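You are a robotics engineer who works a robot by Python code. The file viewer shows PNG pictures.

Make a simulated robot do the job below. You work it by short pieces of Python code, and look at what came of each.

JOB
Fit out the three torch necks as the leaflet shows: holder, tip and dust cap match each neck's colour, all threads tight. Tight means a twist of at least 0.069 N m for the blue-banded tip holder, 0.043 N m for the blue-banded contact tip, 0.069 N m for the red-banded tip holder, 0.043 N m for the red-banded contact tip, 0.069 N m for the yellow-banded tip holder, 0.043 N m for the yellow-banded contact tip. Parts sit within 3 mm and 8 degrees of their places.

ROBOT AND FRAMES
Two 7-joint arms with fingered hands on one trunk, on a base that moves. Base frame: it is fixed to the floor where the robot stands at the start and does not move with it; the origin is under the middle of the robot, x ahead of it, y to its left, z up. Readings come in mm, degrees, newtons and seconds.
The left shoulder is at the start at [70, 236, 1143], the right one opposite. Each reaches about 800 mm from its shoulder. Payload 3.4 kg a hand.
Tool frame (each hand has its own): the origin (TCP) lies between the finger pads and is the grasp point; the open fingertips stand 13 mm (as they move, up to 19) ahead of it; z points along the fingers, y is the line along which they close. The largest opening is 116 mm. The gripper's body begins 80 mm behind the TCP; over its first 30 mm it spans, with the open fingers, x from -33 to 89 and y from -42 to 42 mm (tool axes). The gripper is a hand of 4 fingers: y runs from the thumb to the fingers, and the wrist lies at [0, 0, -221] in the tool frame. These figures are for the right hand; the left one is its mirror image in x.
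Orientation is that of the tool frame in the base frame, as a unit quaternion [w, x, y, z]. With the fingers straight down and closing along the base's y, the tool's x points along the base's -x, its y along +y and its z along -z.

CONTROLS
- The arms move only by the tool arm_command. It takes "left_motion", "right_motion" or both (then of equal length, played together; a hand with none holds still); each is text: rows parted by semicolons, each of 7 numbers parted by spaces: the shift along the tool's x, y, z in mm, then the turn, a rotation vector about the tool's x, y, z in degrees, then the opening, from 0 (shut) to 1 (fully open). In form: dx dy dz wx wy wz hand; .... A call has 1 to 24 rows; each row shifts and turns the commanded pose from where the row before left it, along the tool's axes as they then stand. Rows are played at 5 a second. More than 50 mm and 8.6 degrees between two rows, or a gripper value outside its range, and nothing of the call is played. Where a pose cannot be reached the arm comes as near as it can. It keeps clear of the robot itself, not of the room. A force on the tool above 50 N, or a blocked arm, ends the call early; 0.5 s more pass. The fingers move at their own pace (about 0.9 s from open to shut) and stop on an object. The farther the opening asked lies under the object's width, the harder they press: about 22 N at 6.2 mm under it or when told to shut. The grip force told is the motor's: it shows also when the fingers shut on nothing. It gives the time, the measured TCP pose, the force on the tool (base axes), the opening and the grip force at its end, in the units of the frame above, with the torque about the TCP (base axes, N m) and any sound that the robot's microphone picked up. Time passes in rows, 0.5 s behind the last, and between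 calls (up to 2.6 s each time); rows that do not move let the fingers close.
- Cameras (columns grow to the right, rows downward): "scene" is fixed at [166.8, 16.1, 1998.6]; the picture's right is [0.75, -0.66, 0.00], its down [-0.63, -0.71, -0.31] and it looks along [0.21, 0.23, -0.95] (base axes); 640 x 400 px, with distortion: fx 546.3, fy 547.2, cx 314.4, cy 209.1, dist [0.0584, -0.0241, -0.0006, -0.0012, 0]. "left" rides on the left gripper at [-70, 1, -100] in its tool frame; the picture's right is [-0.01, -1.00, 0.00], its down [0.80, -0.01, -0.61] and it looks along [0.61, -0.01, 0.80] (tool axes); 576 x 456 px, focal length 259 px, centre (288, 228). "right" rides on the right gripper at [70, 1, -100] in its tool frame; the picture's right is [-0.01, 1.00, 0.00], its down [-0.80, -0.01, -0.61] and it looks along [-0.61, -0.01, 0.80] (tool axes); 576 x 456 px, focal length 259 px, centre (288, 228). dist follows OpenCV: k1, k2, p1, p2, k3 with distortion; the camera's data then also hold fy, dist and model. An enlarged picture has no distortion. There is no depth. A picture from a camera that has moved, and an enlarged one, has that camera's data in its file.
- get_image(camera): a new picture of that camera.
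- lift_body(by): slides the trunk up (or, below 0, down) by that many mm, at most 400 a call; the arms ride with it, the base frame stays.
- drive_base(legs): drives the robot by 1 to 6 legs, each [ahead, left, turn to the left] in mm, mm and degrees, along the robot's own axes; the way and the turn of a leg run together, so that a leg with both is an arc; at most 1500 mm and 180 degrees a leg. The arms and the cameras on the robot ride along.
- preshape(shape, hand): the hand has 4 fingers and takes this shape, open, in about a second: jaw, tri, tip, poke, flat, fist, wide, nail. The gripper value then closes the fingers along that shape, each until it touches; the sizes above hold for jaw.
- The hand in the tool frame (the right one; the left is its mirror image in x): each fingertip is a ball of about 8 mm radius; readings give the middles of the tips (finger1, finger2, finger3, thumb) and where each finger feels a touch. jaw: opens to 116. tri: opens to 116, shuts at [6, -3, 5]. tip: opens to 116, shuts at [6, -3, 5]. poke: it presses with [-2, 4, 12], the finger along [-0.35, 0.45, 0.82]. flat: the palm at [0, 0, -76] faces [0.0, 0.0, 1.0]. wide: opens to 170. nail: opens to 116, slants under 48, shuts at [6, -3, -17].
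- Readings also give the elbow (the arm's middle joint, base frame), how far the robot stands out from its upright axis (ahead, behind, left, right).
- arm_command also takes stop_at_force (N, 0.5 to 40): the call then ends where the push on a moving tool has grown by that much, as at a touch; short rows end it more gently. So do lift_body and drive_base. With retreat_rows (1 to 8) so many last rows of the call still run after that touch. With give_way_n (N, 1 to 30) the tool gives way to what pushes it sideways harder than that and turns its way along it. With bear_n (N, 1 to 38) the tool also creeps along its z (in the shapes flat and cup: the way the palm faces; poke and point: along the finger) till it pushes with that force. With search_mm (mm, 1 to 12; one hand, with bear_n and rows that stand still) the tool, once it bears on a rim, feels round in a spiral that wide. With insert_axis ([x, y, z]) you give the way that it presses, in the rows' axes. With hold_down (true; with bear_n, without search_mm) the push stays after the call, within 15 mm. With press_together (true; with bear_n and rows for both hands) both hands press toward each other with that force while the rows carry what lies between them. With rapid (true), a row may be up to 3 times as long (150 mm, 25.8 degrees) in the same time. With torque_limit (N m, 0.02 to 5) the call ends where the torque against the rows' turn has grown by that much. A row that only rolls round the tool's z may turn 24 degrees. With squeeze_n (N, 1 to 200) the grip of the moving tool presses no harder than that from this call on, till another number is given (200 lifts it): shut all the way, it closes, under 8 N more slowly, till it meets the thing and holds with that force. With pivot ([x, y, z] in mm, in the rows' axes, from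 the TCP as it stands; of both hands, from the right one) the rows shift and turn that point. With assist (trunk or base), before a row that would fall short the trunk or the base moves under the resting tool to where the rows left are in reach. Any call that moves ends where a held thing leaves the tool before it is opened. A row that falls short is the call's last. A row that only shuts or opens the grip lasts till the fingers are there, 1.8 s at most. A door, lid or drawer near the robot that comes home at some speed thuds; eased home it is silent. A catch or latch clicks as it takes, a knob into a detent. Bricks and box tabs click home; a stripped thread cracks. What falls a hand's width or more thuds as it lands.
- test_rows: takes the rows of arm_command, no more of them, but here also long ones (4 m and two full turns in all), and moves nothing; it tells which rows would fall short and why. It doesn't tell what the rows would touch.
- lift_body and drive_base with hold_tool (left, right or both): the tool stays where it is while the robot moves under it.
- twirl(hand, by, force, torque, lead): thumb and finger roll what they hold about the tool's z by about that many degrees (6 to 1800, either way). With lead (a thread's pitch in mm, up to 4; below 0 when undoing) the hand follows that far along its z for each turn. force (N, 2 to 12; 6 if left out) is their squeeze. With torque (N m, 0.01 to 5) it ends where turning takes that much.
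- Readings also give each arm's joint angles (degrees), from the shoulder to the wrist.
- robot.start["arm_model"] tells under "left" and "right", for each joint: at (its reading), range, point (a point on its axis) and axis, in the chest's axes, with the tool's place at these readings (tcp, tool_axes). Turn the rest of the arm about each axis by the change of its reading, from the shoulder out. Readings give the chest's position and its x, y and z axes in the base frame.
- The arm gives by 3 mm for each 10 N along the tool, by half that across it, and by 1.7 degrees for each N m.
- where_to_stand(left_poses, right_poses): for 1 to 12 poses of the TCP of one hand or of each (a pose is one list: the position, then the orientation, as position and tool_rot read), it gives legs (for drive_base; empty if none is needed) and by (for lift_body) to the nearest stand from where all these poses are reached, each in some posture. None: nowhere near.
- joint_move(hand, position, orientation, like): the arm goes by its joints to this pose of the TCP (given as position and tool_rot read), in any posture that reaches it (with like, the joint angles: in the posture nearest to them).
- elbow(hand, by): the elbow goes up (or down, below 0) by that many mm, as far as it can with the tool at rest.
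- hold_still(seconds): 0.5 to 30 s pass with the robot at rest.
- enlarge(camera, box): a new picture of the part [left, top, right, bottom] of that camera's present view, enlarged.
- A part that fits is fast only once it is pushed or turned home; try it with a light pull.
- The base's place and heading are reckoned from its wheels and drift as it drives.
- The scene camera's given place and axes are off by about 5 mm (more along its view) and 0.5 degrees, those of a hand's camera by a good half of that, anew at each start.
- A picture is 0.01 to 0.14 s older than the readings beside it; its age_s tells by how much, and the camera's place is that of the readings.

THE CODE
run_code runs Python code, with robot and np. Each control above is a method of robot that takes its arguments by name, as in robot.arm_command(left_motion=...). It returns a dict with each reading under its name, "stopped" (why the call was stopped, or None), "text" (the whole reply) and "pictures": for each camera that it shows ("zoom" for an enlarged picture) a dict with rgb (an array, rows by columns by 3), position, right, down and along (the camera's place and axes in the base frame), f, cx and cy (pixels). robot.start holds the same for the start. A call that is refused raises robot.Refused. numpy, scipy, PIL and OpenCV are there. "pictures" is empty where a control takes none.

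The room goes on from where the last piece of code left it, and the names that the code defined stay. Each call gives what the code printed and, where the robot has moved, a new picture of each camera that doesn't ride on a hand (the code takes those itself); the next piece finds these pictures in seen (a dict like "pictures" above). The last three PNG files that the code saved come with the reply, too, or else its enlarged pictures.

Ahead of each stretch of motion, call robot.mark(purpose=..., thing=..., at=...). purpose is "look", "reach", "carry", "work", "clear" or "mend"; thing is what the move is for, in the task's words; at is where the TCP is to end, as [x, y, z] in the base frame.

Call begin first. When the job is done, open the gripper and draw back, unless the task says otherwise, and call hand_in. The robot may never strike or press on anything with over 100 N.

Request:
begin()

```text
The code runs in /workdir/runs/start0.
t: 0.0
left_position: [401.5, 177.7, 1071.5]
left_tool_rot: [0.0, 0.0, 1.0, -0.001]
left_force: [-0.1, 0.1, 0.5]
left_ft_torque: [0.0, -0.01, 0.0]
left_grip_width: 115.8
left_gripper_force: 0.1
left_shape: jaw
left_fingertips: [[-18.9, 66.0, 5.2], [18.8, 65.8, 5.6], [19.1, -66.0, 5.5], [-19.4, -66.2, 5.5]]
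left_joint angles: [90.7, 47.5, -62.7, 113.1, -77.9, 115.2, -21.6]
left_elbow: [274.8, 423.1, 1160.3]
right_position: [511.7, -238.4, 1007.0]
right_tool_rot: [0.0, 0.0, 1.0, 0.0]
right_force: [0.4, 0.4, -1.1]
right_ft_torque: [-0.04, -0.01, 0.02]
right_grip_width: 115.8
right_gripper_force: 0.1
right_shape: jaw
right_fingertips: [[19.4, 66.1, 4.9], [-18.7, 65.6, 4.5], [-18.3, -66.7, 4.6], [19.2, -66.0, 4.7]]
right_joint angles: [75.7, 42.4, -54.5, 90.4, 78.4, -115.3, -47.9]
right_elbow: [285.3, -402.7, 1103.1]
trunk travel left (down, up): [-650.0, 290.0]
robot x, y, heading: [-0.2, 0.2, -0.1]
stands out: [563.0, 263.0, 493.0, 480.0]
chest position: [3.9, -0.4, 1143.6]
chest axes: [[1.0, 0.0, -0.0029], [0.0, 1.0, 0.0001], [0.0029, -0.0001, 1.0]]
at 0 s; pictures: scene
```

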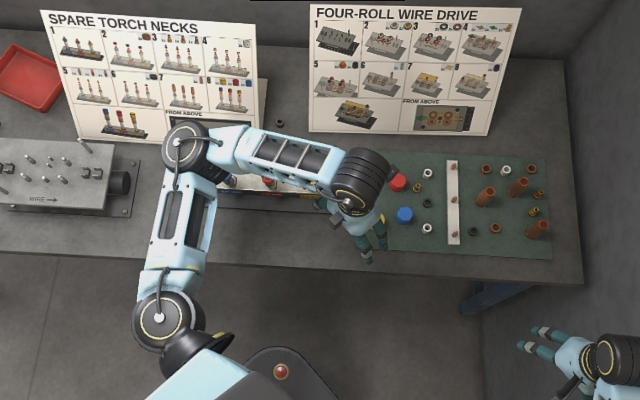

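```python
from PIL import Image
import json
print(robot.start.keys())
print(robot.start['arm_model'])
for k,v in robot.start['pictures'].items(): print(k,{a:b for a,b in v.items() if a!='rgb'})
def save(p,name,scale=1):
    im=Image.fromarray(np.asarray(p['rgb']).astype(np.uint8))
    if scale!=1: im=im.resize((int(im.width*scale),int(im.height*scale)),Image.LANCZOS)
    im.save(name)
r=robot.enlarge(camera='scene',box=[40,0,270,145]); p=r['pictures']['zoom']; print(p['rgb'].shape,{a:b for a,b in p.items() if a!='rgb'}); save(p,'a.png',1.5)
r=robot.enlarge(camera='scene',box=[370,135,570,270]); p=r['pictures']['zoom']; save(p,'b.png',1.5); mat0=p
r=robot.enlarge(camera='scene',box=[190,110,400,240]); p=r['pictures']['zoom']; save(p,'c.png',1.5)
```

```text
dict_keys(['stopped', 'text', 't', 'left_position', 'left_tool_rot', 'left_force', 'left_ft_torque', 'left_grip_width', 'left_gripper_force', 'left_shape', 'left_fingertips', 'left_joint angles', 'left_elbow', 'right_position', 'right_tool_rot', 'right_force', 'right_ft_torque', 'right_grip_width', 'right_gripper_force', 'right_shape', 'right_fingertips', 'right_joint angles', 'right_elbow', 'trunk travel left (down, up)', 'robot x, y, heading', 'stands out', 'chest position', 'chest axes', 'pictures', 'arm_model'])
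{'left': {'at': [90.71, 47.52, -62.68, 113.12, -77.92, 115.19, -21.59], 'range': [[-66.0, 170.0], [-23.0, 147.0], [-147.0, 147.0], [2.0, 144.0], [-164.0, 164.0], [-115.0, 115.0], [-172.0, 172.0]], 'point': [[66.6, 169.3, 0.3], [66.6, 236.2, 0.3], [122.0, 296.7, 1.1], [269.9, 420.7, 16.5], [327.1, 351.7, 63.6], [395.4, 178.0, 151.8], [395.7, 178.0, 96.8]], 'axis': [[0.0, -1.0, 0.0001], [-0.0153, 0.0001, 0.9999], [-0.6753, -0.7375, -0.0103], [0.3521, -0.3101, -0.8831], [-0.3308, 0.8414, -0.4273], [0.9299, 0.3679, 0.0045], [-0.0049, 0.0001, 1.0]], 'slides': [False, False, False, False, False, False, False], 'tcp': [396.5, 178.0, -69.6], 'tool_axes': [[-1.0, 0.0, -0.0049], [0.0, 1.0, -0.0001], [0.0049, -0.0001, -1.0]]}, 'right': {'at': [75.71, 42.36, -54.55, 90.42, 78.43, -115.27, -47.9], 'range': [[-66.0, 170.0], [-23.0, 147.0], [-147.0, 147.0], [2.0, 144.0], [-164.0, 164.0], [-115.0, 115.0], [-172.0, 172.0]], 'point': [[66.6, -169.1, 0.3], [66.6, -236.0, 0.3], [125.4, -291.3, -14.5], [282.0, -403.0, -36.7], [367.6, -363.2, 0.0], [505.5, -238.0, 88.7], [505.8, -238.0, 33.7]], 'axis': [[0.0, -1.0, 0.0001], [-0.2439, -0.0001, -0.9698], [0.7167, -0.6737, -0.1802], [-0.1803, -0.4285, 0.8854], [0.6685, 0.6069, 0.4299], [0.6707, -0.7417, 0.0042], [0.0052, -0.0009, -1.0]], 'slides': [False, False, False, False, False, False, False], 'tcp': [506.7, -238.2, -132.7], 'tool_axes': [[-1.0, -0.0005, -0.0052], [-0.0005, 1.0, -0.0009], [0.0052, -0.0009, -1.0]]}}
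scene {'position': array([ 166.8,   16.1, 1998.6]), 'right': array([ 0.7492, -0.6624,  0.    ]), 'down': array([-0.6296, -0.712 , -0.3109]), 'along': array([ 0.206 ,  0.2329, -0.9504]), 'f': 546.3, 'cx': 314.4, 'cy': 209.1, 'fy': 547.2, 'dist': array([ 0.0584, -0.0241, -0.0006, -0.0012,  0.    ]), 'model': 'radial', 'age_s': 0.087}
right {'position': array([ 442.5, -237.9, 1104.6]), 'right': array([ 8.3e-03,  1.0e+00, -7.0e-04]), 'down': array([ 0.7953, -0.0061,  0.6062]), 'along': array([ 0.6062, -0.0056, -0.7953]), 'f': 259.1, 'cx': 288.0, 'cy': 228.0, 'age_s': 0.038}
left {'position': array([ 474.5,  177.2, 1171.2]), 'right': array([ 0.0092, -1.    , -0.    ]), 'down': array([-0.7938, -0.0073,  0.6081]), 'along': array([-0.608 , -0.0056, -0.7939]), 'f': 259.1, 'cx': 288.0, 'cy': 228.0, 'age_s': 0.047}
(397, 640, 3) {'position': array([ 166.8,   16.1, 1998.6]), 'right': array([ 0.7492, -0.6624,  0.    ]), 'down': array([-0.6296, -0.712 , -0.3109]), 'along': array([ 0.206 ,  0.2329, -0.9504]), 'f': 1507.0, 'cx': 753.3, 'cy': 570.4, 'age_s': 0.087}
at 0 s; pictures: a.png, b.png, c.png
```

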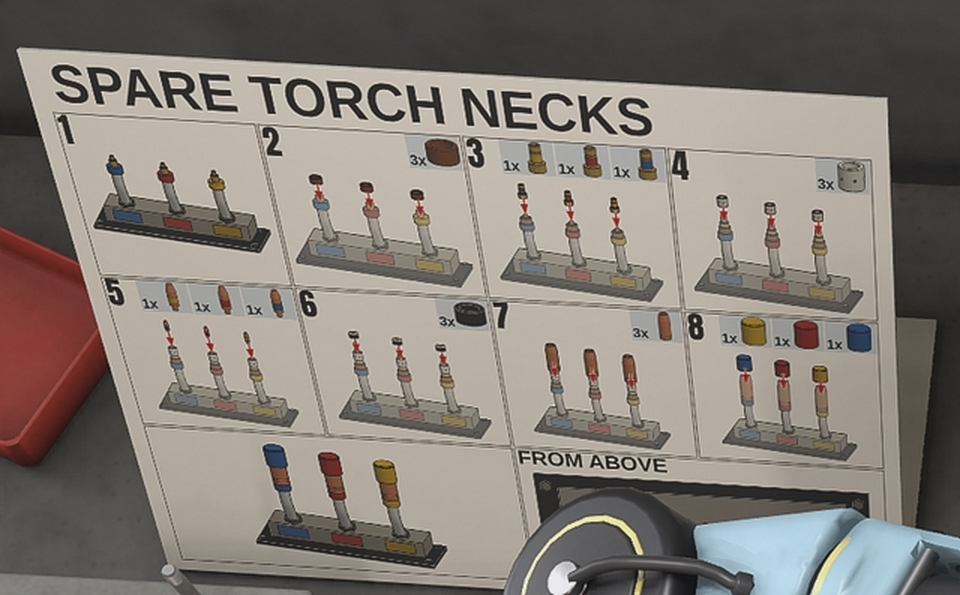

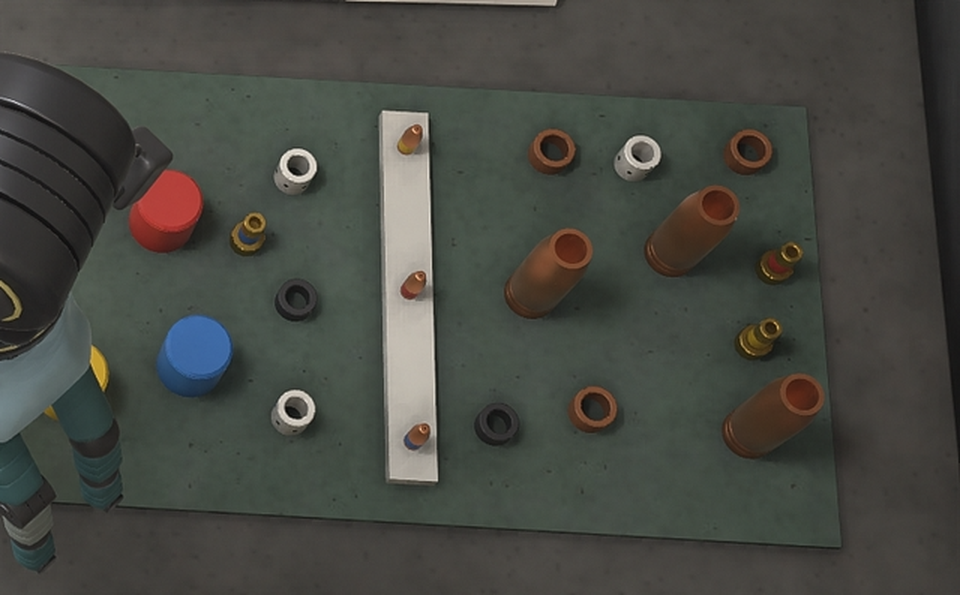

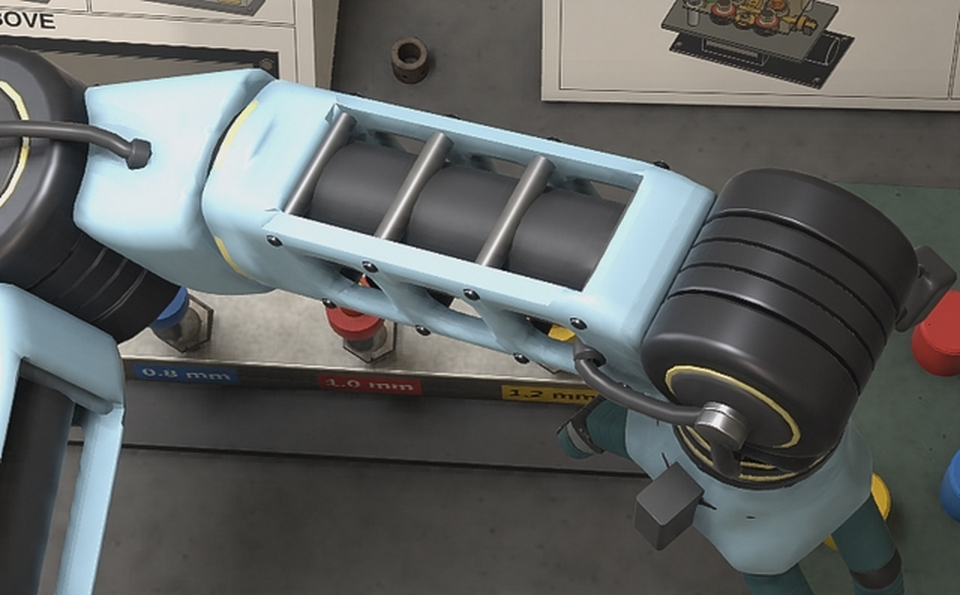

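```python
def zoom(cam,box,name=None,scale=1.5):
    r=robot.enlarge(camera=cam,box=[int(round(b)) for b in box]); p=r['pictures']['zoom']
    if name: save(p,name,scale)
    return p
zoom('scene',[45,20,160,80],'a.png',2)
zoom('scene',[145,25,260,85],'b.png',2)
zoom('scene',[55,60,170,145],'c.png',2)
```

```text
at 0 s; pictures: a.png, b.png, c.png
```

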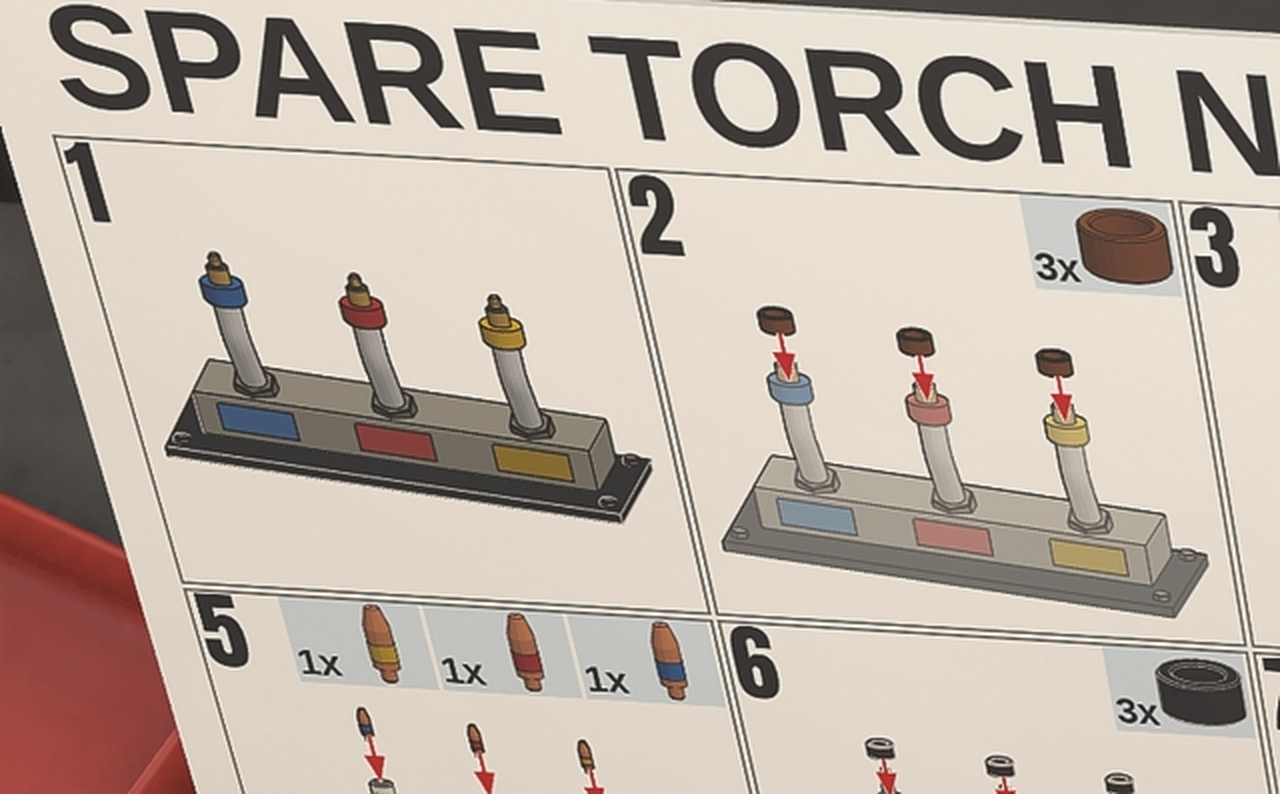

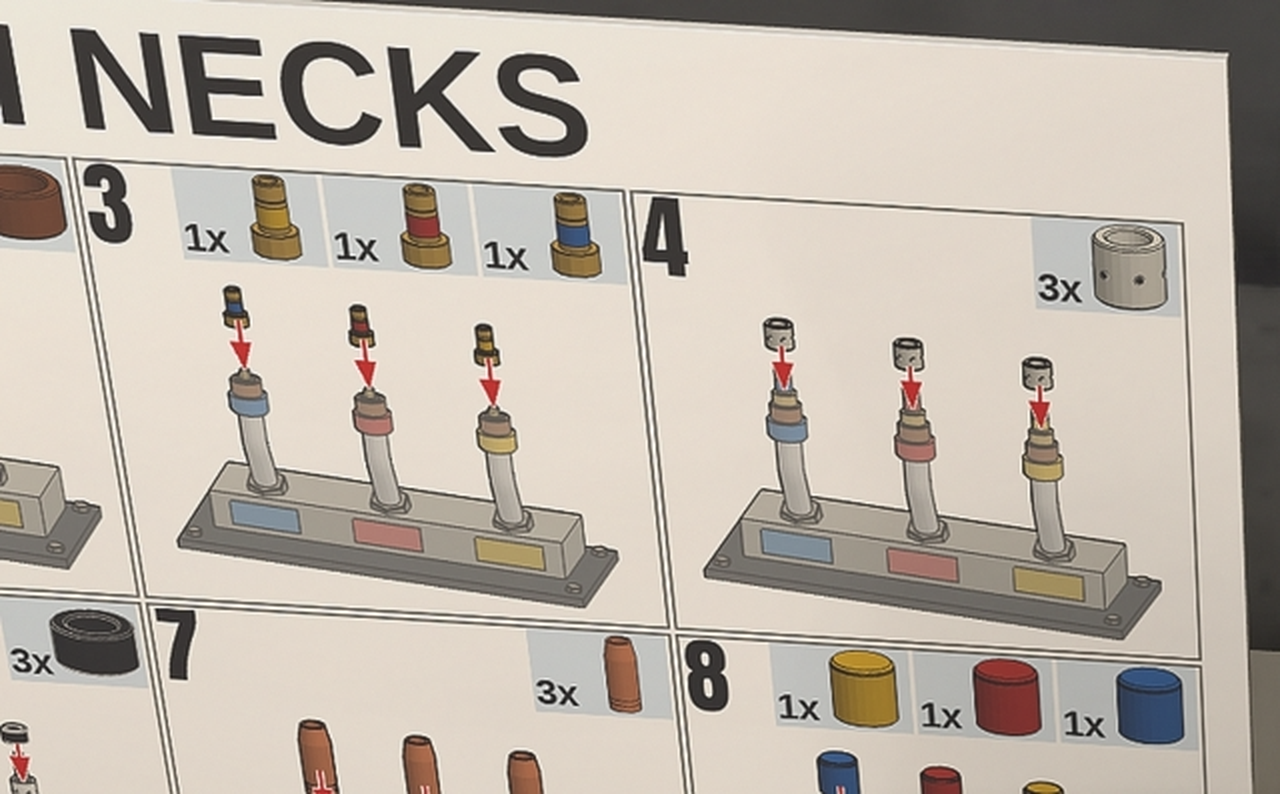

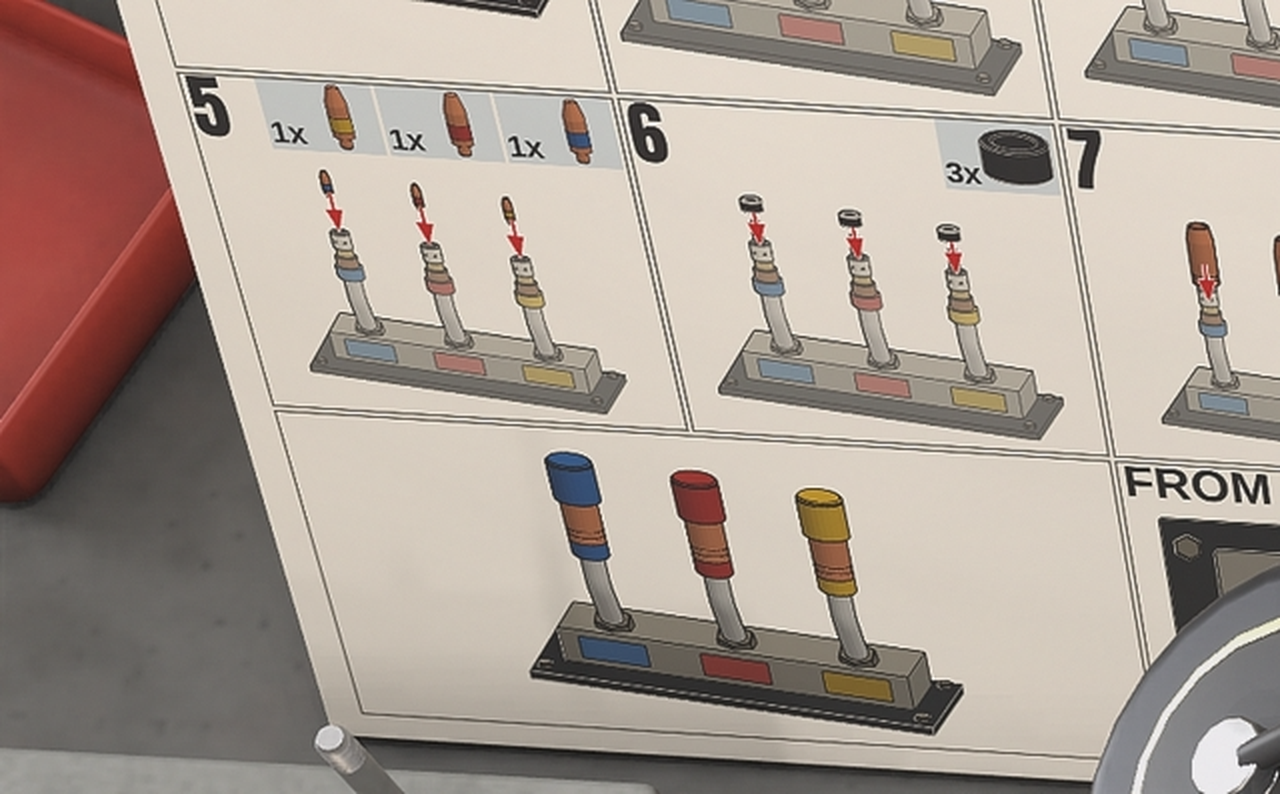

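```python
zoom('scene',[150,65,265,130],'a.png',2)
L0=robot.get_image(camera='left')['pictures']['left']; save(L0,'b.png',2)
R0=robot.get_image(camera='right')['pictures']['right']; save(R0,'c.png',2)
```

```text
at 0 s; pictures: a.png, b.png, c.png
```

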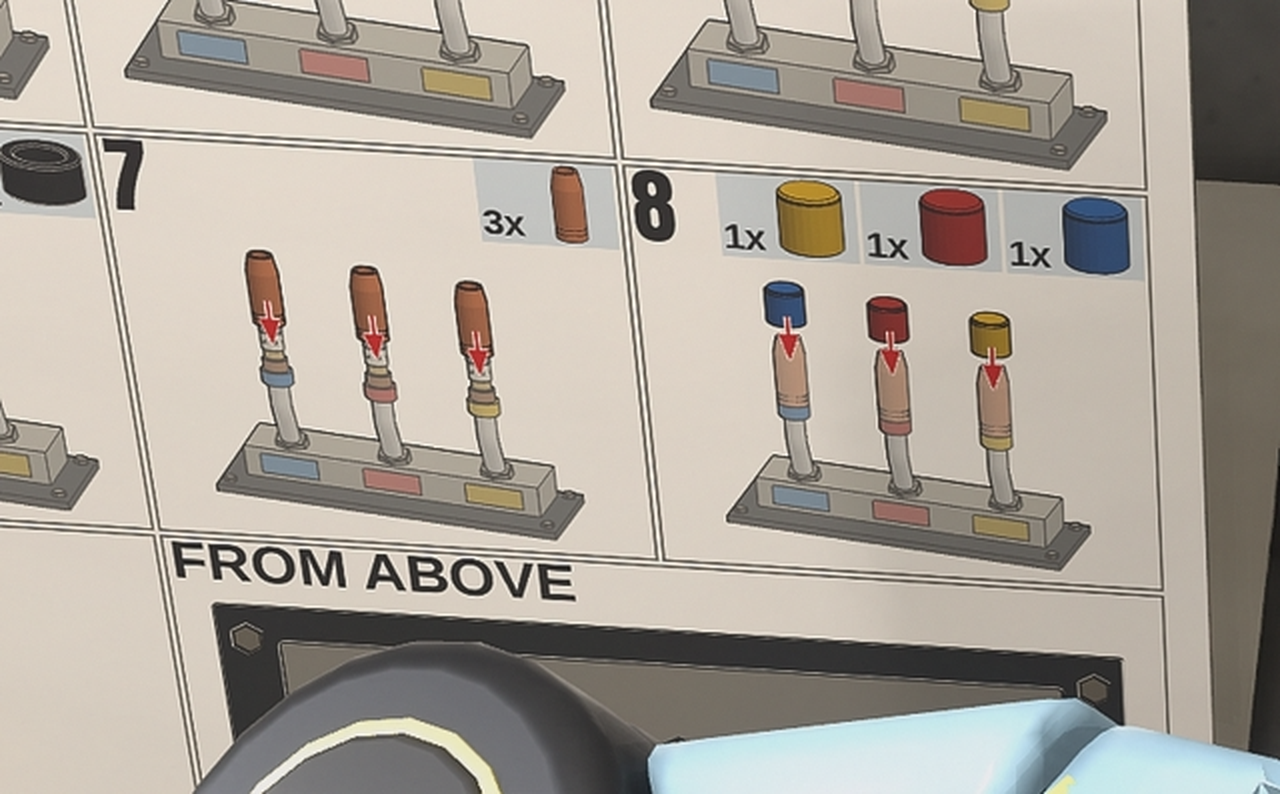

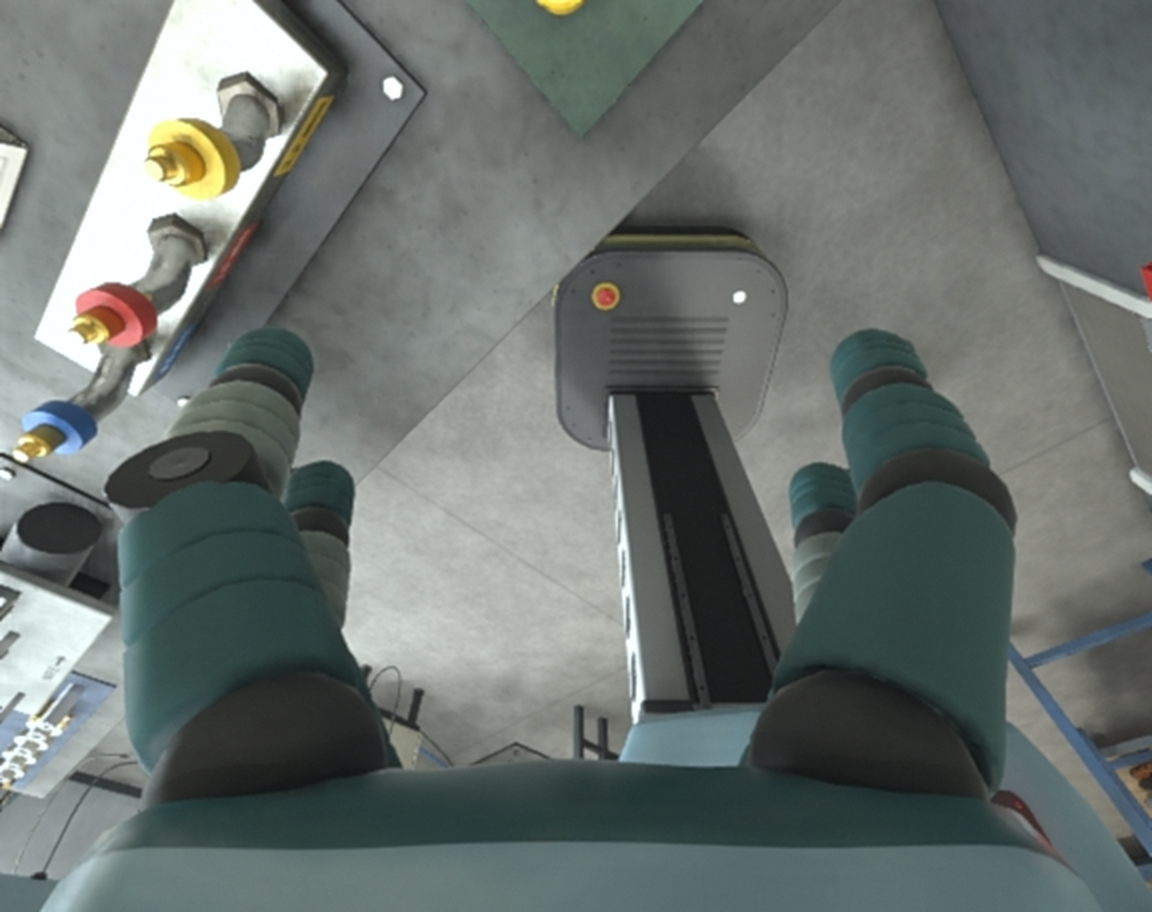

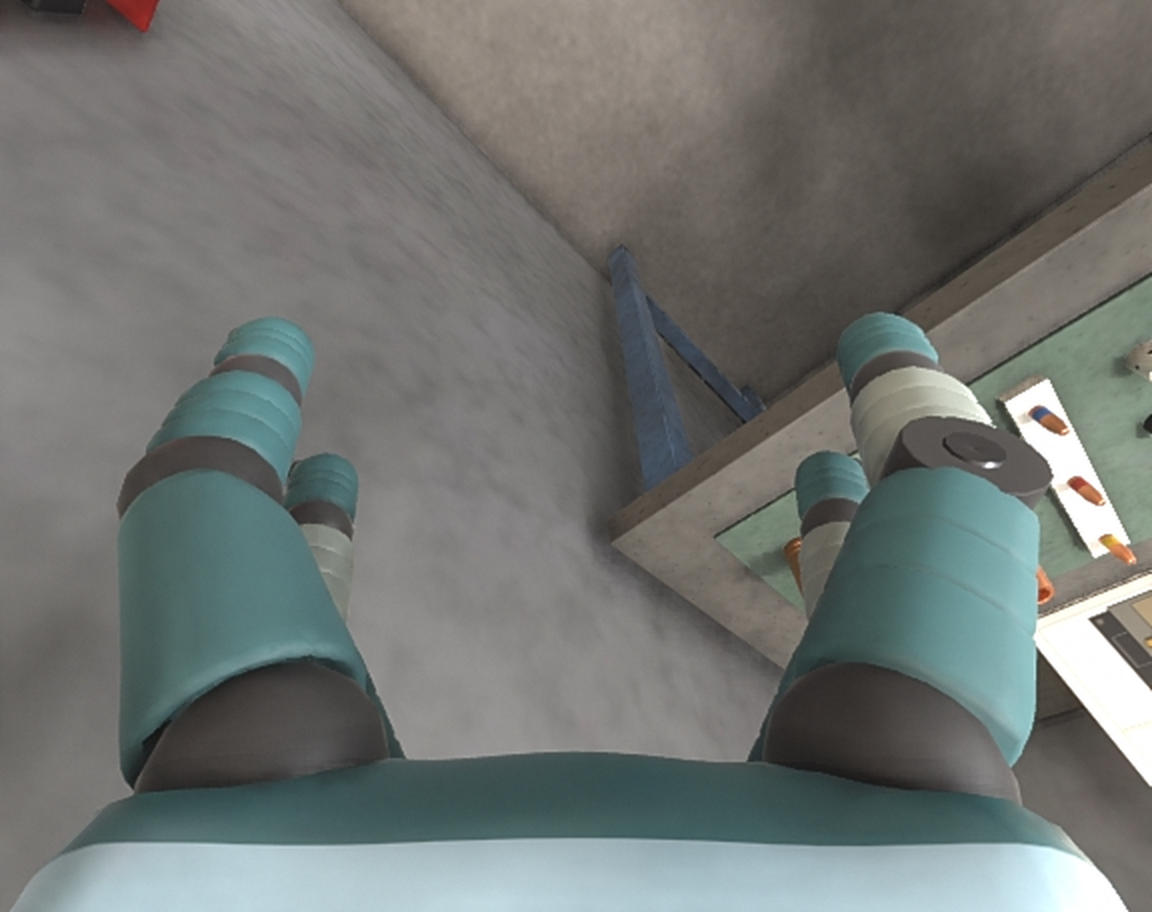

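```python
import cv2
from scipy.spatial.transform import Rotation as Rot
def ray(p,u,v):
    if 'dist' in p and p.get('dist') is not None:
        K=np.array([[p['f'],0,p['cx']],[0,p.get('fy',p['f']),p['cy']],[0,0,1]])
        x,y=cv2.undistortPoints(np.array([[[u,v]]],float),K,np.array(p['dist'],float))[0,0]
    else:
        x=(u-p['cx'])/p['f']; y=(v-p['cy'])/p['f']
    d=np.array(p['right'])*x+np.array(p['down'])*y+np.array(p['along'])
    return np.array(p['position'],float), d/np.linalg.norm(d)
def onz(p,u,v,z):
    o,d=ray(p,u,v); return o+d*(z-o[2])/d[2]
def proj(p,X):
    X=np.asarray(X,float)-p['position']
    c=np.stack([X@p['right'],X@p['down'],X@p['along']],-1)
    x=c[...,0]/c[...,2]; y=c[...,1]/c[...,2]
    if p.get('dist') is not None:
        k1,k2,p1,p2,k3=p['dist']; r2=x*x+y*y; g=1+k1*r2+k2*r2*r2+k3*r2**3
        x,y=x*g+2*p1*x*y+p2*(r2+2*x*x), y*g+p1*(r2+2*y*y)+2*p2*x*y
    return np.stack([p['cx']+p['f']*x,p['cy']+p.get('fy',p['f'])*y],-1)
def tri(rays):
    A=np.zeros((3,3));b=np.zeros(3)
    for o,d in rays:
        M=np.eye(3)-np.outer(d,d);A+=M;b+=M@o
    X=np.linalg.solve(A,b)
    return X,[round(float(np.linalg.norm(np.cross(X-o,d))),2) for o,d in rays]
np.set_printoptions(precision=2,suppress=True,linewidth=160)
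zl=zoom('left',[0,0,220,250],'a.png',1.6); print(zl['rgb'].shape,zl['f'],zl['cx'],zl['cy'])
zr=zoom('right',[440,130,576,310],'b.png',1.6); print(zr['rgb'].shape)
S0=robot.get_image(camera='scene')['pictures']['scene']; save(S0,'c.png',2)
```

```text
(456, 576, 3) 472.6 525.3 415.9
(456, 576, 3)
at 0 s; pictures: a.png, b.png, c.png
```

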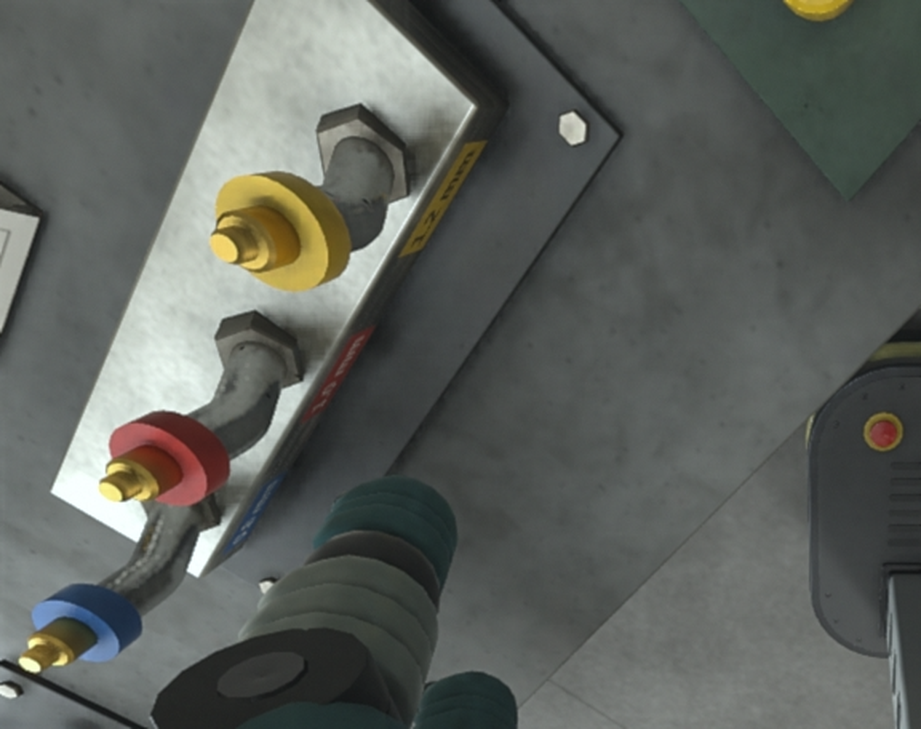

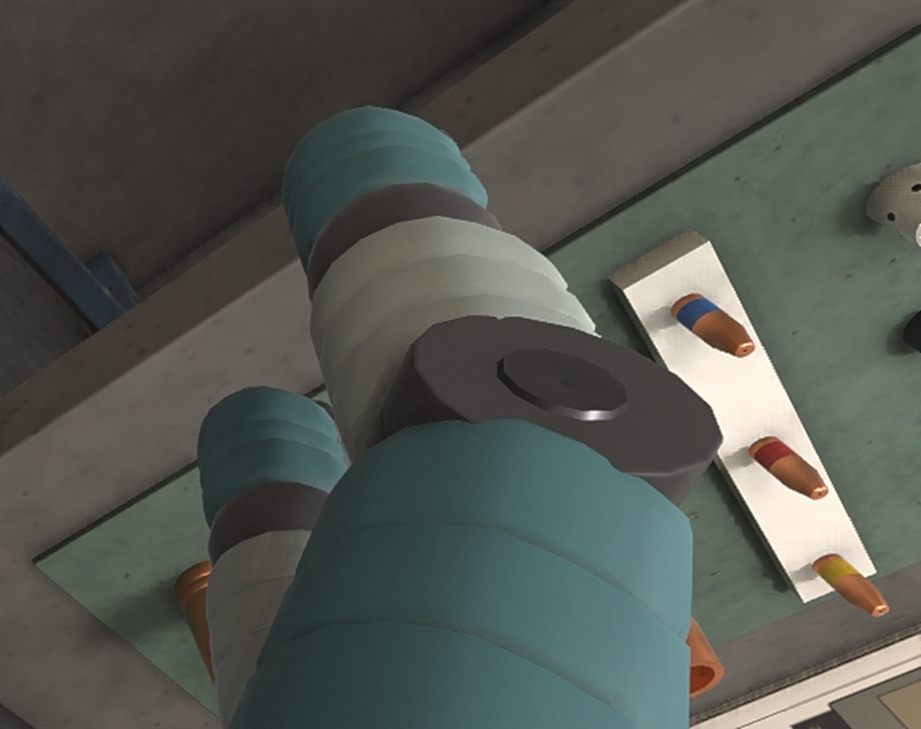

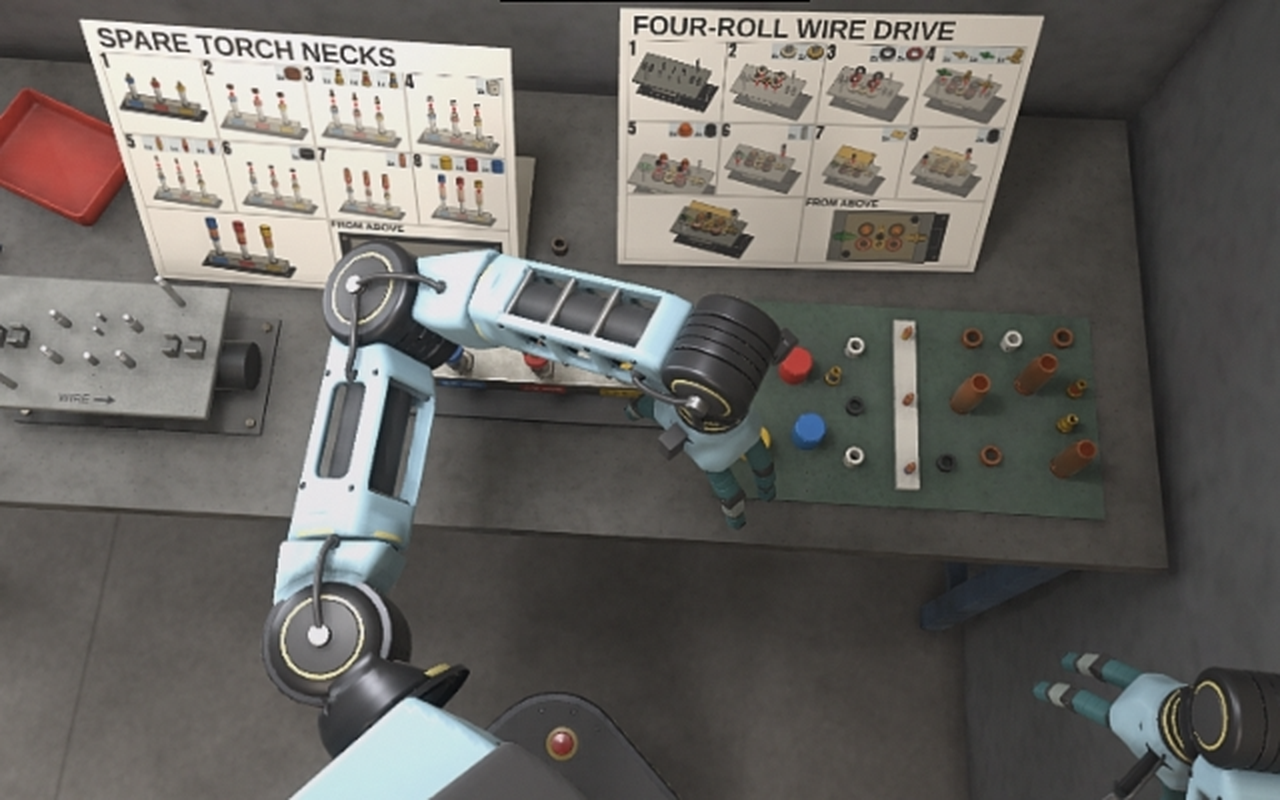

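```python
def R_(p,u,v,s=1): return ray(p,(u+.5)/s-.5,(v+.5)/s-.5)
print('mat corner',tri([R_(mat0,841,547,1.5),R_(zr,35,562,1.6)]))
print('tip blue',tri([R_(mat0,424,430,1.5),R_(zr,745,349,1.6)]))
print('tip red',tri([R_(mat0,420,277,1.5),R_(zr,819,492,1.6)]))
print('tip yel',tri([R_(mat0,417,131,1.5),R_(zr,880,610,1.6)]))
print('strip',tri([R_(mat0,438,481,1.5),R_(zr,622,291,1.6)]),tri([R_(mat0,389,479,1.5),R_(zr,710,242,1.6)]),tri([R_(mat0,383,111,1.5),R_(zr,875,572,1.6)]))
print('table corner',tri([R_(S0,1168,568,2),R_(R0,612,540,2)]))
a=zoom('scene',[210,150,320,220],'a.png',1.5)
b=zoom('left',[40,30,160,125],'b.png',1.6)
c=zoom('left',[0,130,120,240],'c.png',1.6)
```

```text
mat corner (array([ 739.39, -129.16,  817.45]), [3.51, 3.51])
tip blue (array([616.21,  51.63, 849.73]), [4.22, 4.22])
tip red (array([673.12, 108.28, 849.33]), [4.65, 4.65])
tip yel (array([729.74, 164.3 , 849.68]), [5.14, 5.14])
strip (array([611.6 ,  29.45, 825.07]), [3.97, 3.97]) (array([594.04,  46.59, 825.6 ]), [4.2, 4.2]) (array([736.48, 187.44, 825.1 ]), [5.11, 5.11])
table corner (array([ 751.1 , -209.44,  809.53]), [2.82, 2.82])
at 0 s; pictures: a.png, b.png, c.png
```

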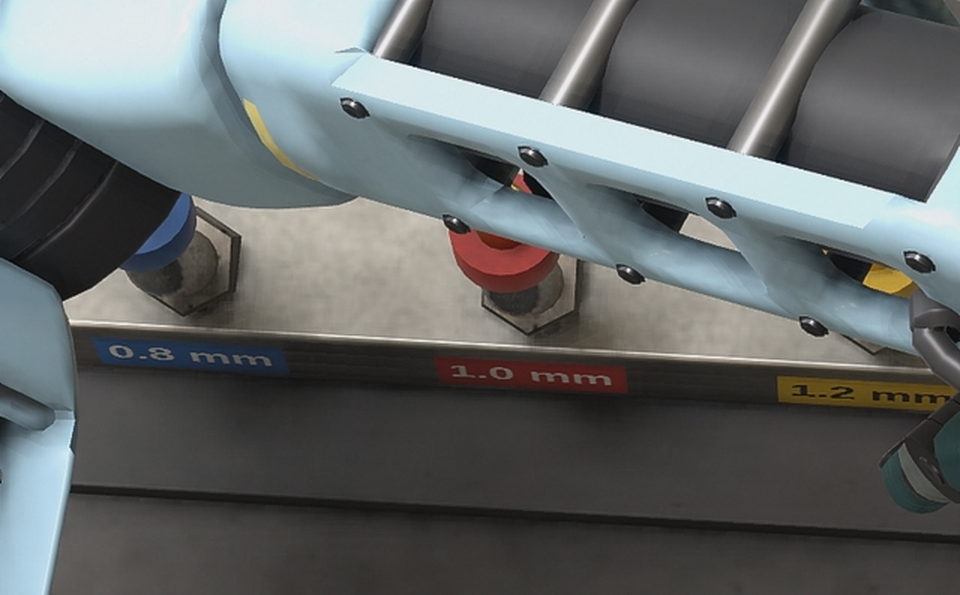

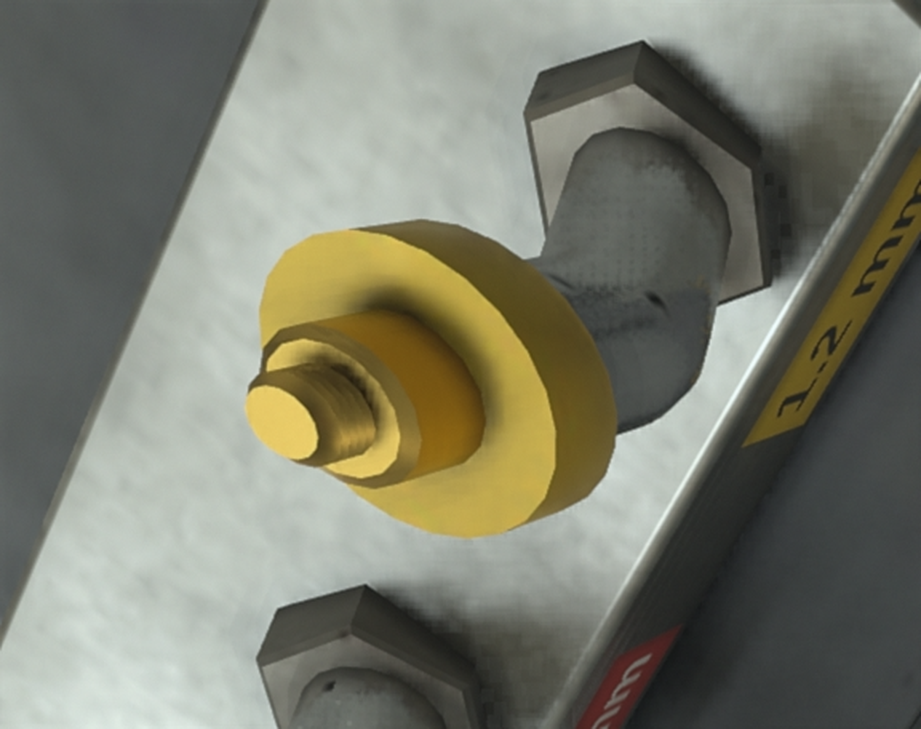

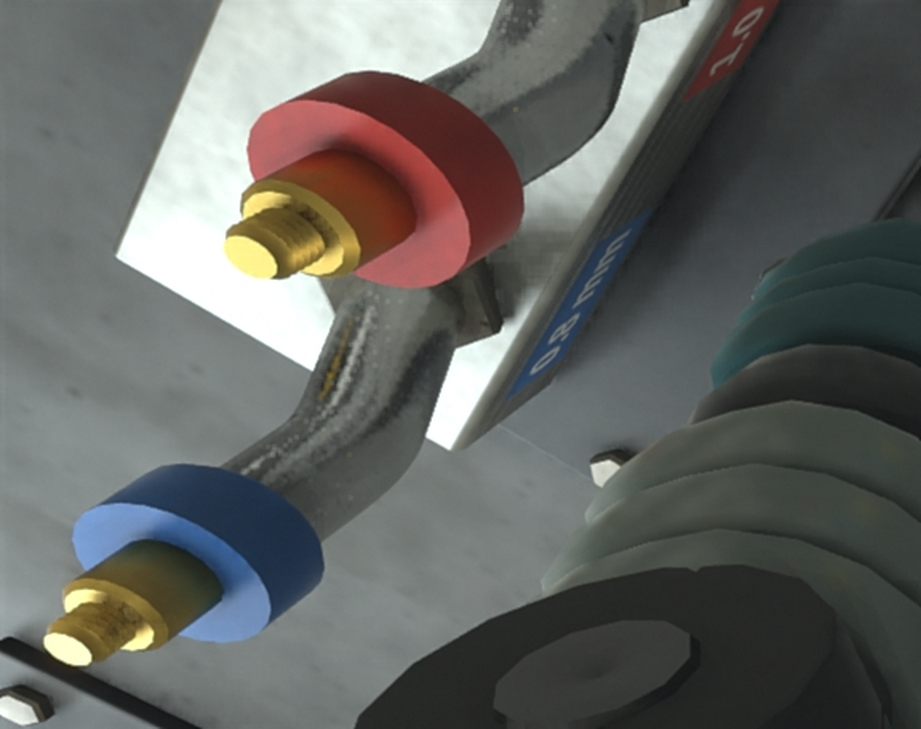

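```python
s2=np.sqrt(.5)
def uw(X): X=np.asarray(X); return np.array([(X[0]-X[1])*s2,(X[0]+X[1])*s2,X[2]])
def xy(U): U=np.asarray(U); return np.array([(U[0]+U[1])*s2,(U[1]-U[0])*s2,U[2]])
def onz_(p,u,v,z,s=1): return onz(p,(u+.5)/s-.5,(v+.5)/s-.5,z)
tops={'brownA':(553,148,10),'brownB':(750,149,10),'brownC':(595,406,10),'whiteA':(298,164,18),'whiteB':(642,150,18),'whiteC':(296,405,18),
'blackA':(297,296,8),'blackB':(498,421,8),'holdB':(255,222,28),'holdR':(791,251,28),'holdY':(770,328,28),'nozA':(572,248,62),'nozB':(719,204,62),'nozC':(802,394,62),
'capR':(171,198,28),'capB':(199,344,28),'tipB':(424,430,33),'tipR':(420,277,33),'tipY':(417,131,33)}
P0={}
for k,(u,v,h) in tops.items():
    P0[k]=onz_(mat0,u,v,817+h,1.5); print(k,P0[k],uw(P0[k]))
print('red collar',tri([R_(a,503,232,1.5),R_(c,358,200,1.6)]))
print('red label corner',tri([R_(a,627,368,1.5),R_(zl,375,325,1.6)]), tri([R_(a,778,377,1.5),R_(zl,399,255,1.6)]))
for z in (925,935,945,955):
    print(z,[uw(onz_(*q,z,1.6)) for q in [(b,408,382),(c,358,200),(c,172,571)]])
print('leaflet',uw(onz_(S0,618,263,815,2)),uw(onz_(S0,975,271,815,2)),uw(onz_(S0,163,281,815,2)))
print('table', uw(onz_(S0,1168,568,815,2)),uw(onz_(S0,0,505,815,2)),uw(onz_(S0,1128,120,815,2)))
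print('floor wall', uw(onz_(S0,965,640,0,2)),uw(onz_(S0,972,790,0,2)),'leg',uw(onz_(S0,930,625,0,2)))
print('base front', uw(onz_(S0,555,693,250,2)))
```

```text
brownA [781.86 115.19 827.  ] [471.41 634.31 827.  ]
brownB [858.65  46.54 827.  ] [574.25 640.07 827.  ]
brownC [694.44   4.93 827.  ] [487.56 494.53 827.  ]
whiteA [672.04 195.96 835.  ] [336.63 613.77 835.  ]
whiteB [811.48  83.12 835.  ] [515.02 632.58 835.  ]
whiteC [578.84 104.73 835.  ] [335.25 483.36 835.  ]
blackA [624.17 146.33 825.  ] [337.88 544.82 825.  ]
blackB [652.82  31.99 825.  ] [439.   484.23 825.  ]
holdB [628.66 186.46 845.  ] [312.68 576.38 845.  ]
holdR [821.5   -5.02 845.  ] [584.44 577.34 845.  ]
holdY [782.4  -25.36 845.  ] [571.17 535.31 845.  ]
nozA [722.49  68.18 879.  ] [462.66 559.09 879.  ]
nozB [794.24  35.73 879.  ] [536.34 586.88 879.  ]
nozC [750.46 -56.75 879.  ] [570.79 490.53 879.  ]
capR [605.72 224.24 845.  ] [269.75 586.87 845.  ]
capB [561.48 158.7  845.  ] [284.81 509.24 845.  ]
tipB [611.73  52.66 850.  ] [395.32 469.8  850.  ]
tipR [668.05 109.65 850.  ] [394.85 549.91 850.  ]
tipY [724.33 166.01 850.  ] [394.79 629.57 850.  ]
red collar (array([372.55, 395.32, 936.72]), [3.14, 3.14])
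red label corner (array([391.29, 380.11, 821.09]), [1.73, 1.73]) (array([419.13, 350.64, 833.65]), [1.53, 1.53])
925 [array([ 71.28, 550.82, 925.  ]), array([-28.66, 550.59, 925.  ]), array([-125.91,  551.01,  925.  ])]
935 [array([ 76.92, 547.16, 935.  ]), array([-18.95, 546.94, 935.  ]), array([-112.26,  547.34,  935.  ])]
945 [array([ 82.56, 543.51, 945.  ]), array([ -9.25, 543.29, 945.  ]), array([-98.6 , 543.68, 945.  ])]
955 [array([ 88.21, 539.85, 955.  ]), array([  0.45, 539.65, 955.  ]), array([-84.95, 540.02, 955.  ])]
leaflet [ 57.47 709.86 815.  ] [480.73 724.41 815.  ] [-473.92  651.65  815.  ]
table [673.61 382.48 815.  ] [-596.63  374.6   815.  ] [673.48 939.58 815.  ]
floor wall [693.73 402.44   0.  ] [695.36 149.51   0.  ] leg [632.22 424.96   0.  ]
base front [-15.93 247.13 250.  ]
at 0 s; pictures: none, as the robot has not moved
```

```python
from scipy.optimize import least_squares
AM=robot.start['arm_model']
def fk(hand,q,pts=False):
    m=AM[hand]; R=np.eye(3); t=np.zeros(3); P=[]
    for i in range(7):
        a=np.array(m['axis'][i]);a=a/np.linalg.norm(a);p=np.array(m['point'][i])
        P.append(R@p+t)
        Ri=Rot.from_rotvec(a*np.radians(q[i]-m['at'][i])).as_matrix()
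        t=t+R@(p-Ri@p); R=R@Ri
    X=R@np.array(m['tcp'])+t; Rt=R@np.array(m['tool_axes']).T
    return (X,Rt,P) if pts else (X,Rt)
def ik(hand,X,Rt,q0,margin=4):
    rg=np.array(AM[hand]['range']); lo=rg[:,0]+margin; hi=rg[:,1]-margin
    def f(q):
        x,r=fk(hand,q); return np.r_[x-X,200*Rot.from_matrix(r@Rt.T).as_rotvec(),0.01*(q-q0)]
    s=least_squares(f,np.clip(q0,lo+.1,hi-.1),bounds=(lo,hi)); return s.x,np.linalg.norm(s.fun[:6])
Rdown=np.diag([-1.,1,-1])
def Rz(d): return Rot.from_euler('z',d,degrees=True).as_matrix()
q0=np.array(AM['right']['at'])
targets={'brownB':(574,640,822),'brownBup':(574,640,920),'nozC':(571,490,860),'capB':(240,480,835),'blue':(-105,545,945),'blueup':(-105,545,1075),'yel':(80,545,945),'yelup':(80,545,1075)}
for u0,w0,zc in [(40,150,1200),(40,170,1230),(20,170,1260),(0,190,1230)]:
    print(u0,w0,zc)
    for k,U in targets.items():
        X=np.array([U[1]-w0-4,-(U[0]-u0),U[2]-zc]); q,e=ik('right',X,Rdown,q0)
        print('  ',k,q.round(0),round(e,1),fk('right',q,True)[2][3].round(0))
print(robot.where_to_stand(right_poses=[list(xy(U))+list(np.roll(Rot.from_matrix(Rz(45)@Rdown).as_quat(),1)) for U in targets.values()])['text'])
```

```text
40 150 1200
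   brownB [ 51.  60. -58.  55.  77. -78. -99.] 0.0 [ 199. -462.  -85.]
   brownBup [ 60.  67. -57.  65.  78. -90. -95.] 0.0 [ 186. -478.  -51.]
   nozC [ 59.  98. -84. 100.  90. -65. -88.] 0.0 [  60. -511.    8.]
   capB [ 43.  62. -71. 130.  59. -86. -25.] 0.0 [ 178. -464. -106.]
   blue [  68.  -14.  -73.   72.   63. -103.  -11.] 0.0 [ 311. -144.  -87.]
   blueup [  86.  -16.  -67.   68.   77. -111.   -8.] 0.0 [ 322. -134.   -6.]
   yel [  61.   23.  -67.  110.   68. -108.  -13.] 0.0 [ 301. -319. -117.]
   yelup [  85.   23.  -67.  107.   91. -111.   -7.] 0.0 [ 329. -318.  -13.]
40 170 1230
   brownB [ 46.  62. -59.  58.  79. -73. -98.] 0.0 [ 184. -467.  -91.]
   brownBup [ 55.  71. -59.  70.  81. -84. -94.] 0.0 [ 167. -487.  -52.]
   nozC [ 56.  99. -88. 100.  89. -59. -88.] 0.0 [  56. -511.    9.]
   capB [ 39.  62. -74. 130.  53. -82. -23.] 0.0 [ 169. -465. -113.]
   blue [  64.  -13.  -76.   75.   60. -101.   -8.] 0.0 [ 304. -149. -108.]
   blueup [  80.  -15.  -68.   75.   73. -111.   -4.] 0.0 [ 321. -138.  -35.]
   yel [  57.   25.  -69.  113.   64. -106.  -11.] 0.0 [ 290. -325. -134.]
   yelup [  78.   24.  -67.  113.   87. -111.   -4.] 0.0 [ 325. -321.  -41.]
20 170 1260
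   brownB [  46.   56.  -58.   45.   78.  -70. -106.] 0.0 [ 201. -451. -107.]
   brownBup [ 52.  68. -58.  62.  80. -81. -99.] 0.0 [ 175. -480.  -64.]
   nozC [ 52.  95. -88.  93.  92. -54. -93.] 0.0 [  71. -511.   -2.]
   capB [ 37.  64. -76. 126.  51. -76. -26.] 0.0 [ 158. -470. -111.]
   blue [ 60.  -8. -77.  79.  57. -99.  -9.] 0.0 [ 301. -170. -128.]
   blueup [  74.  -11.  -69.   82.   70. -111.   -4.] 0.0 [ 324. -160.  -61.]
   yel [  53.   29.  -70.  114.   61. -102.  -14.] 0.0 [ 274. -345. -143.]
   yelup [  71.   28.  -65.  116.   82. -111.   -6.] 0.0 [ 312. -340.  -69.]
0 190 1230
   brownB [  45.   65.  -58.   53.   81.  -72. -105.] 0.0 [ 176. -473.  -87.]
   brownBup [  54.   74.  -59.   66.   83.  -83. -100.] 0.0 [ 155. -492.  -46.]
   nozC [ 59. 101. -92.  95.  94. -58. -97.] 0.0 [  45. -510.   13.]
   capB [ 40.  73. -78. 134.  54. -75. -26.] 0.0 [ 139. -489.  -78.]
   blue [  61.   -4.  -76.   90.   60. -105.   -4.] 0.0 [ 307. -190. -126.]
   blueup [  80.   -6.  -70.   90.   79. -111.    2.] 0.0 [ 333. -181.  -37.]
   yel [  54.   34.  -68.  122.   65. -105.  -11.] 0.0 [ 270. -365. -133.]
   yelup [  77.   33.  -65.  122.   90. -111.   -3.] 0.0 [ 308. -361.  -42.]
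legs: [[300.0, 150.0, 0.0], [0.0, 0.0, 60.0]]
by: 200.0
at 0 s; pictures: scene
```

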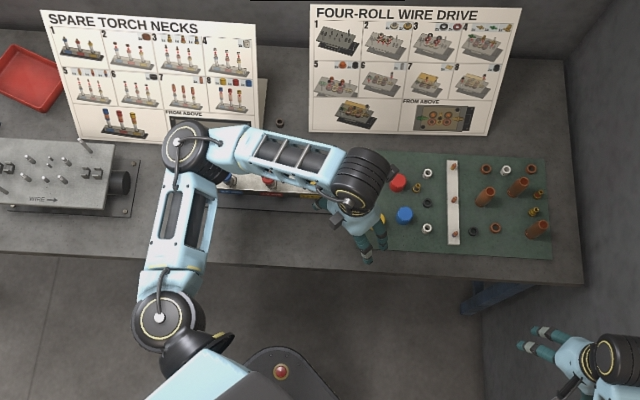

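```python
robot.mark(purpose='reach',thing='work place in front of the torch necks and parts mat',at=[668,289,1132])
r=robot.lift_body(by=125); print(r['stopped'])
r=robot.drive_base(legs=[[168,36,45]]); print(r['text'])
ST=r
```

```text
None
t: 4.8
left_position: [298.7, 502.4, 1196.3]
left_tool_rot: [-0.001, -0.38, 0.925, -0.001]
left_force: [-0.8, 0.7, -0.4]
left_ft_torque: [0.0, 0.01, 0.0]
left_grip_width: 115.8
left_gripper_force: 0.0
left_shape: jaw
left_fingertips: [[-18.9, 66.0, 5.2], [18.8, 65.8, 5.6], [19.1, -66.0, 5.5], [-19.4, -66.2, 5.5]]
left_joint angles: [91.1, 47.6, -62.9, 113.1, -77.6, 115.1, -21.6]
left_elbow: [32.1, 583.5, 1285.1]
right_position: [668.4, 284.8, 1132.7]
right_tool_rot: [0.0, -0.382, 0.924, 0.0]
right_force: [0.0, -0.1, -0.3]
right_ft_torque: [0.01, 0.0, 0.02]
right_grip_width: 115.8
right_gripper_force: 0.0
right_shape: jaw
right_fingertips: [[19.4, 66.1, 4.9], [-18.7, 65.6, 4.5], [-18.3, -66.7, 4.6], [19.2, -66.0, 4.7]]
right_joint angles: [75.7, 42.3, -54.4, 90.4, 78.4, -115.5, -47.9]
right_elbow: [624.0, 6.7, 1228.6]
trunk travel left (down, up): [-774.0, 166.0]
robot x, y, heading: [134.6, 92.6, 44.7]
stands out: [563.0, 263.0, 492.0, 481.0]
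chest position: [139.2, 95.0, 1267.8]
chest axes: [[0.7103, 0.7039, -0.0023], [-0.7039, 0.7103, 0.0007], [0.0022, 0.0012, 1.0]]
at 5 s; pictures: scene
```

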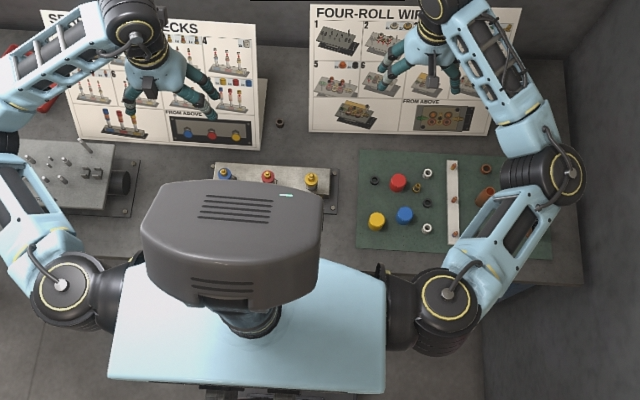

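```python
L1=robot.get_image(camera='left')['pictures']['left']; save(L1,'a.png',2)
R1=robot.get_image(camera='right')['pictures']['right']; save(R1,'b.png',2)
mat1=zoom('scene',[200,125,470,260],'c.png',2)
```

```text
at 5 s; pictures: a.png, b.png, c.png
```

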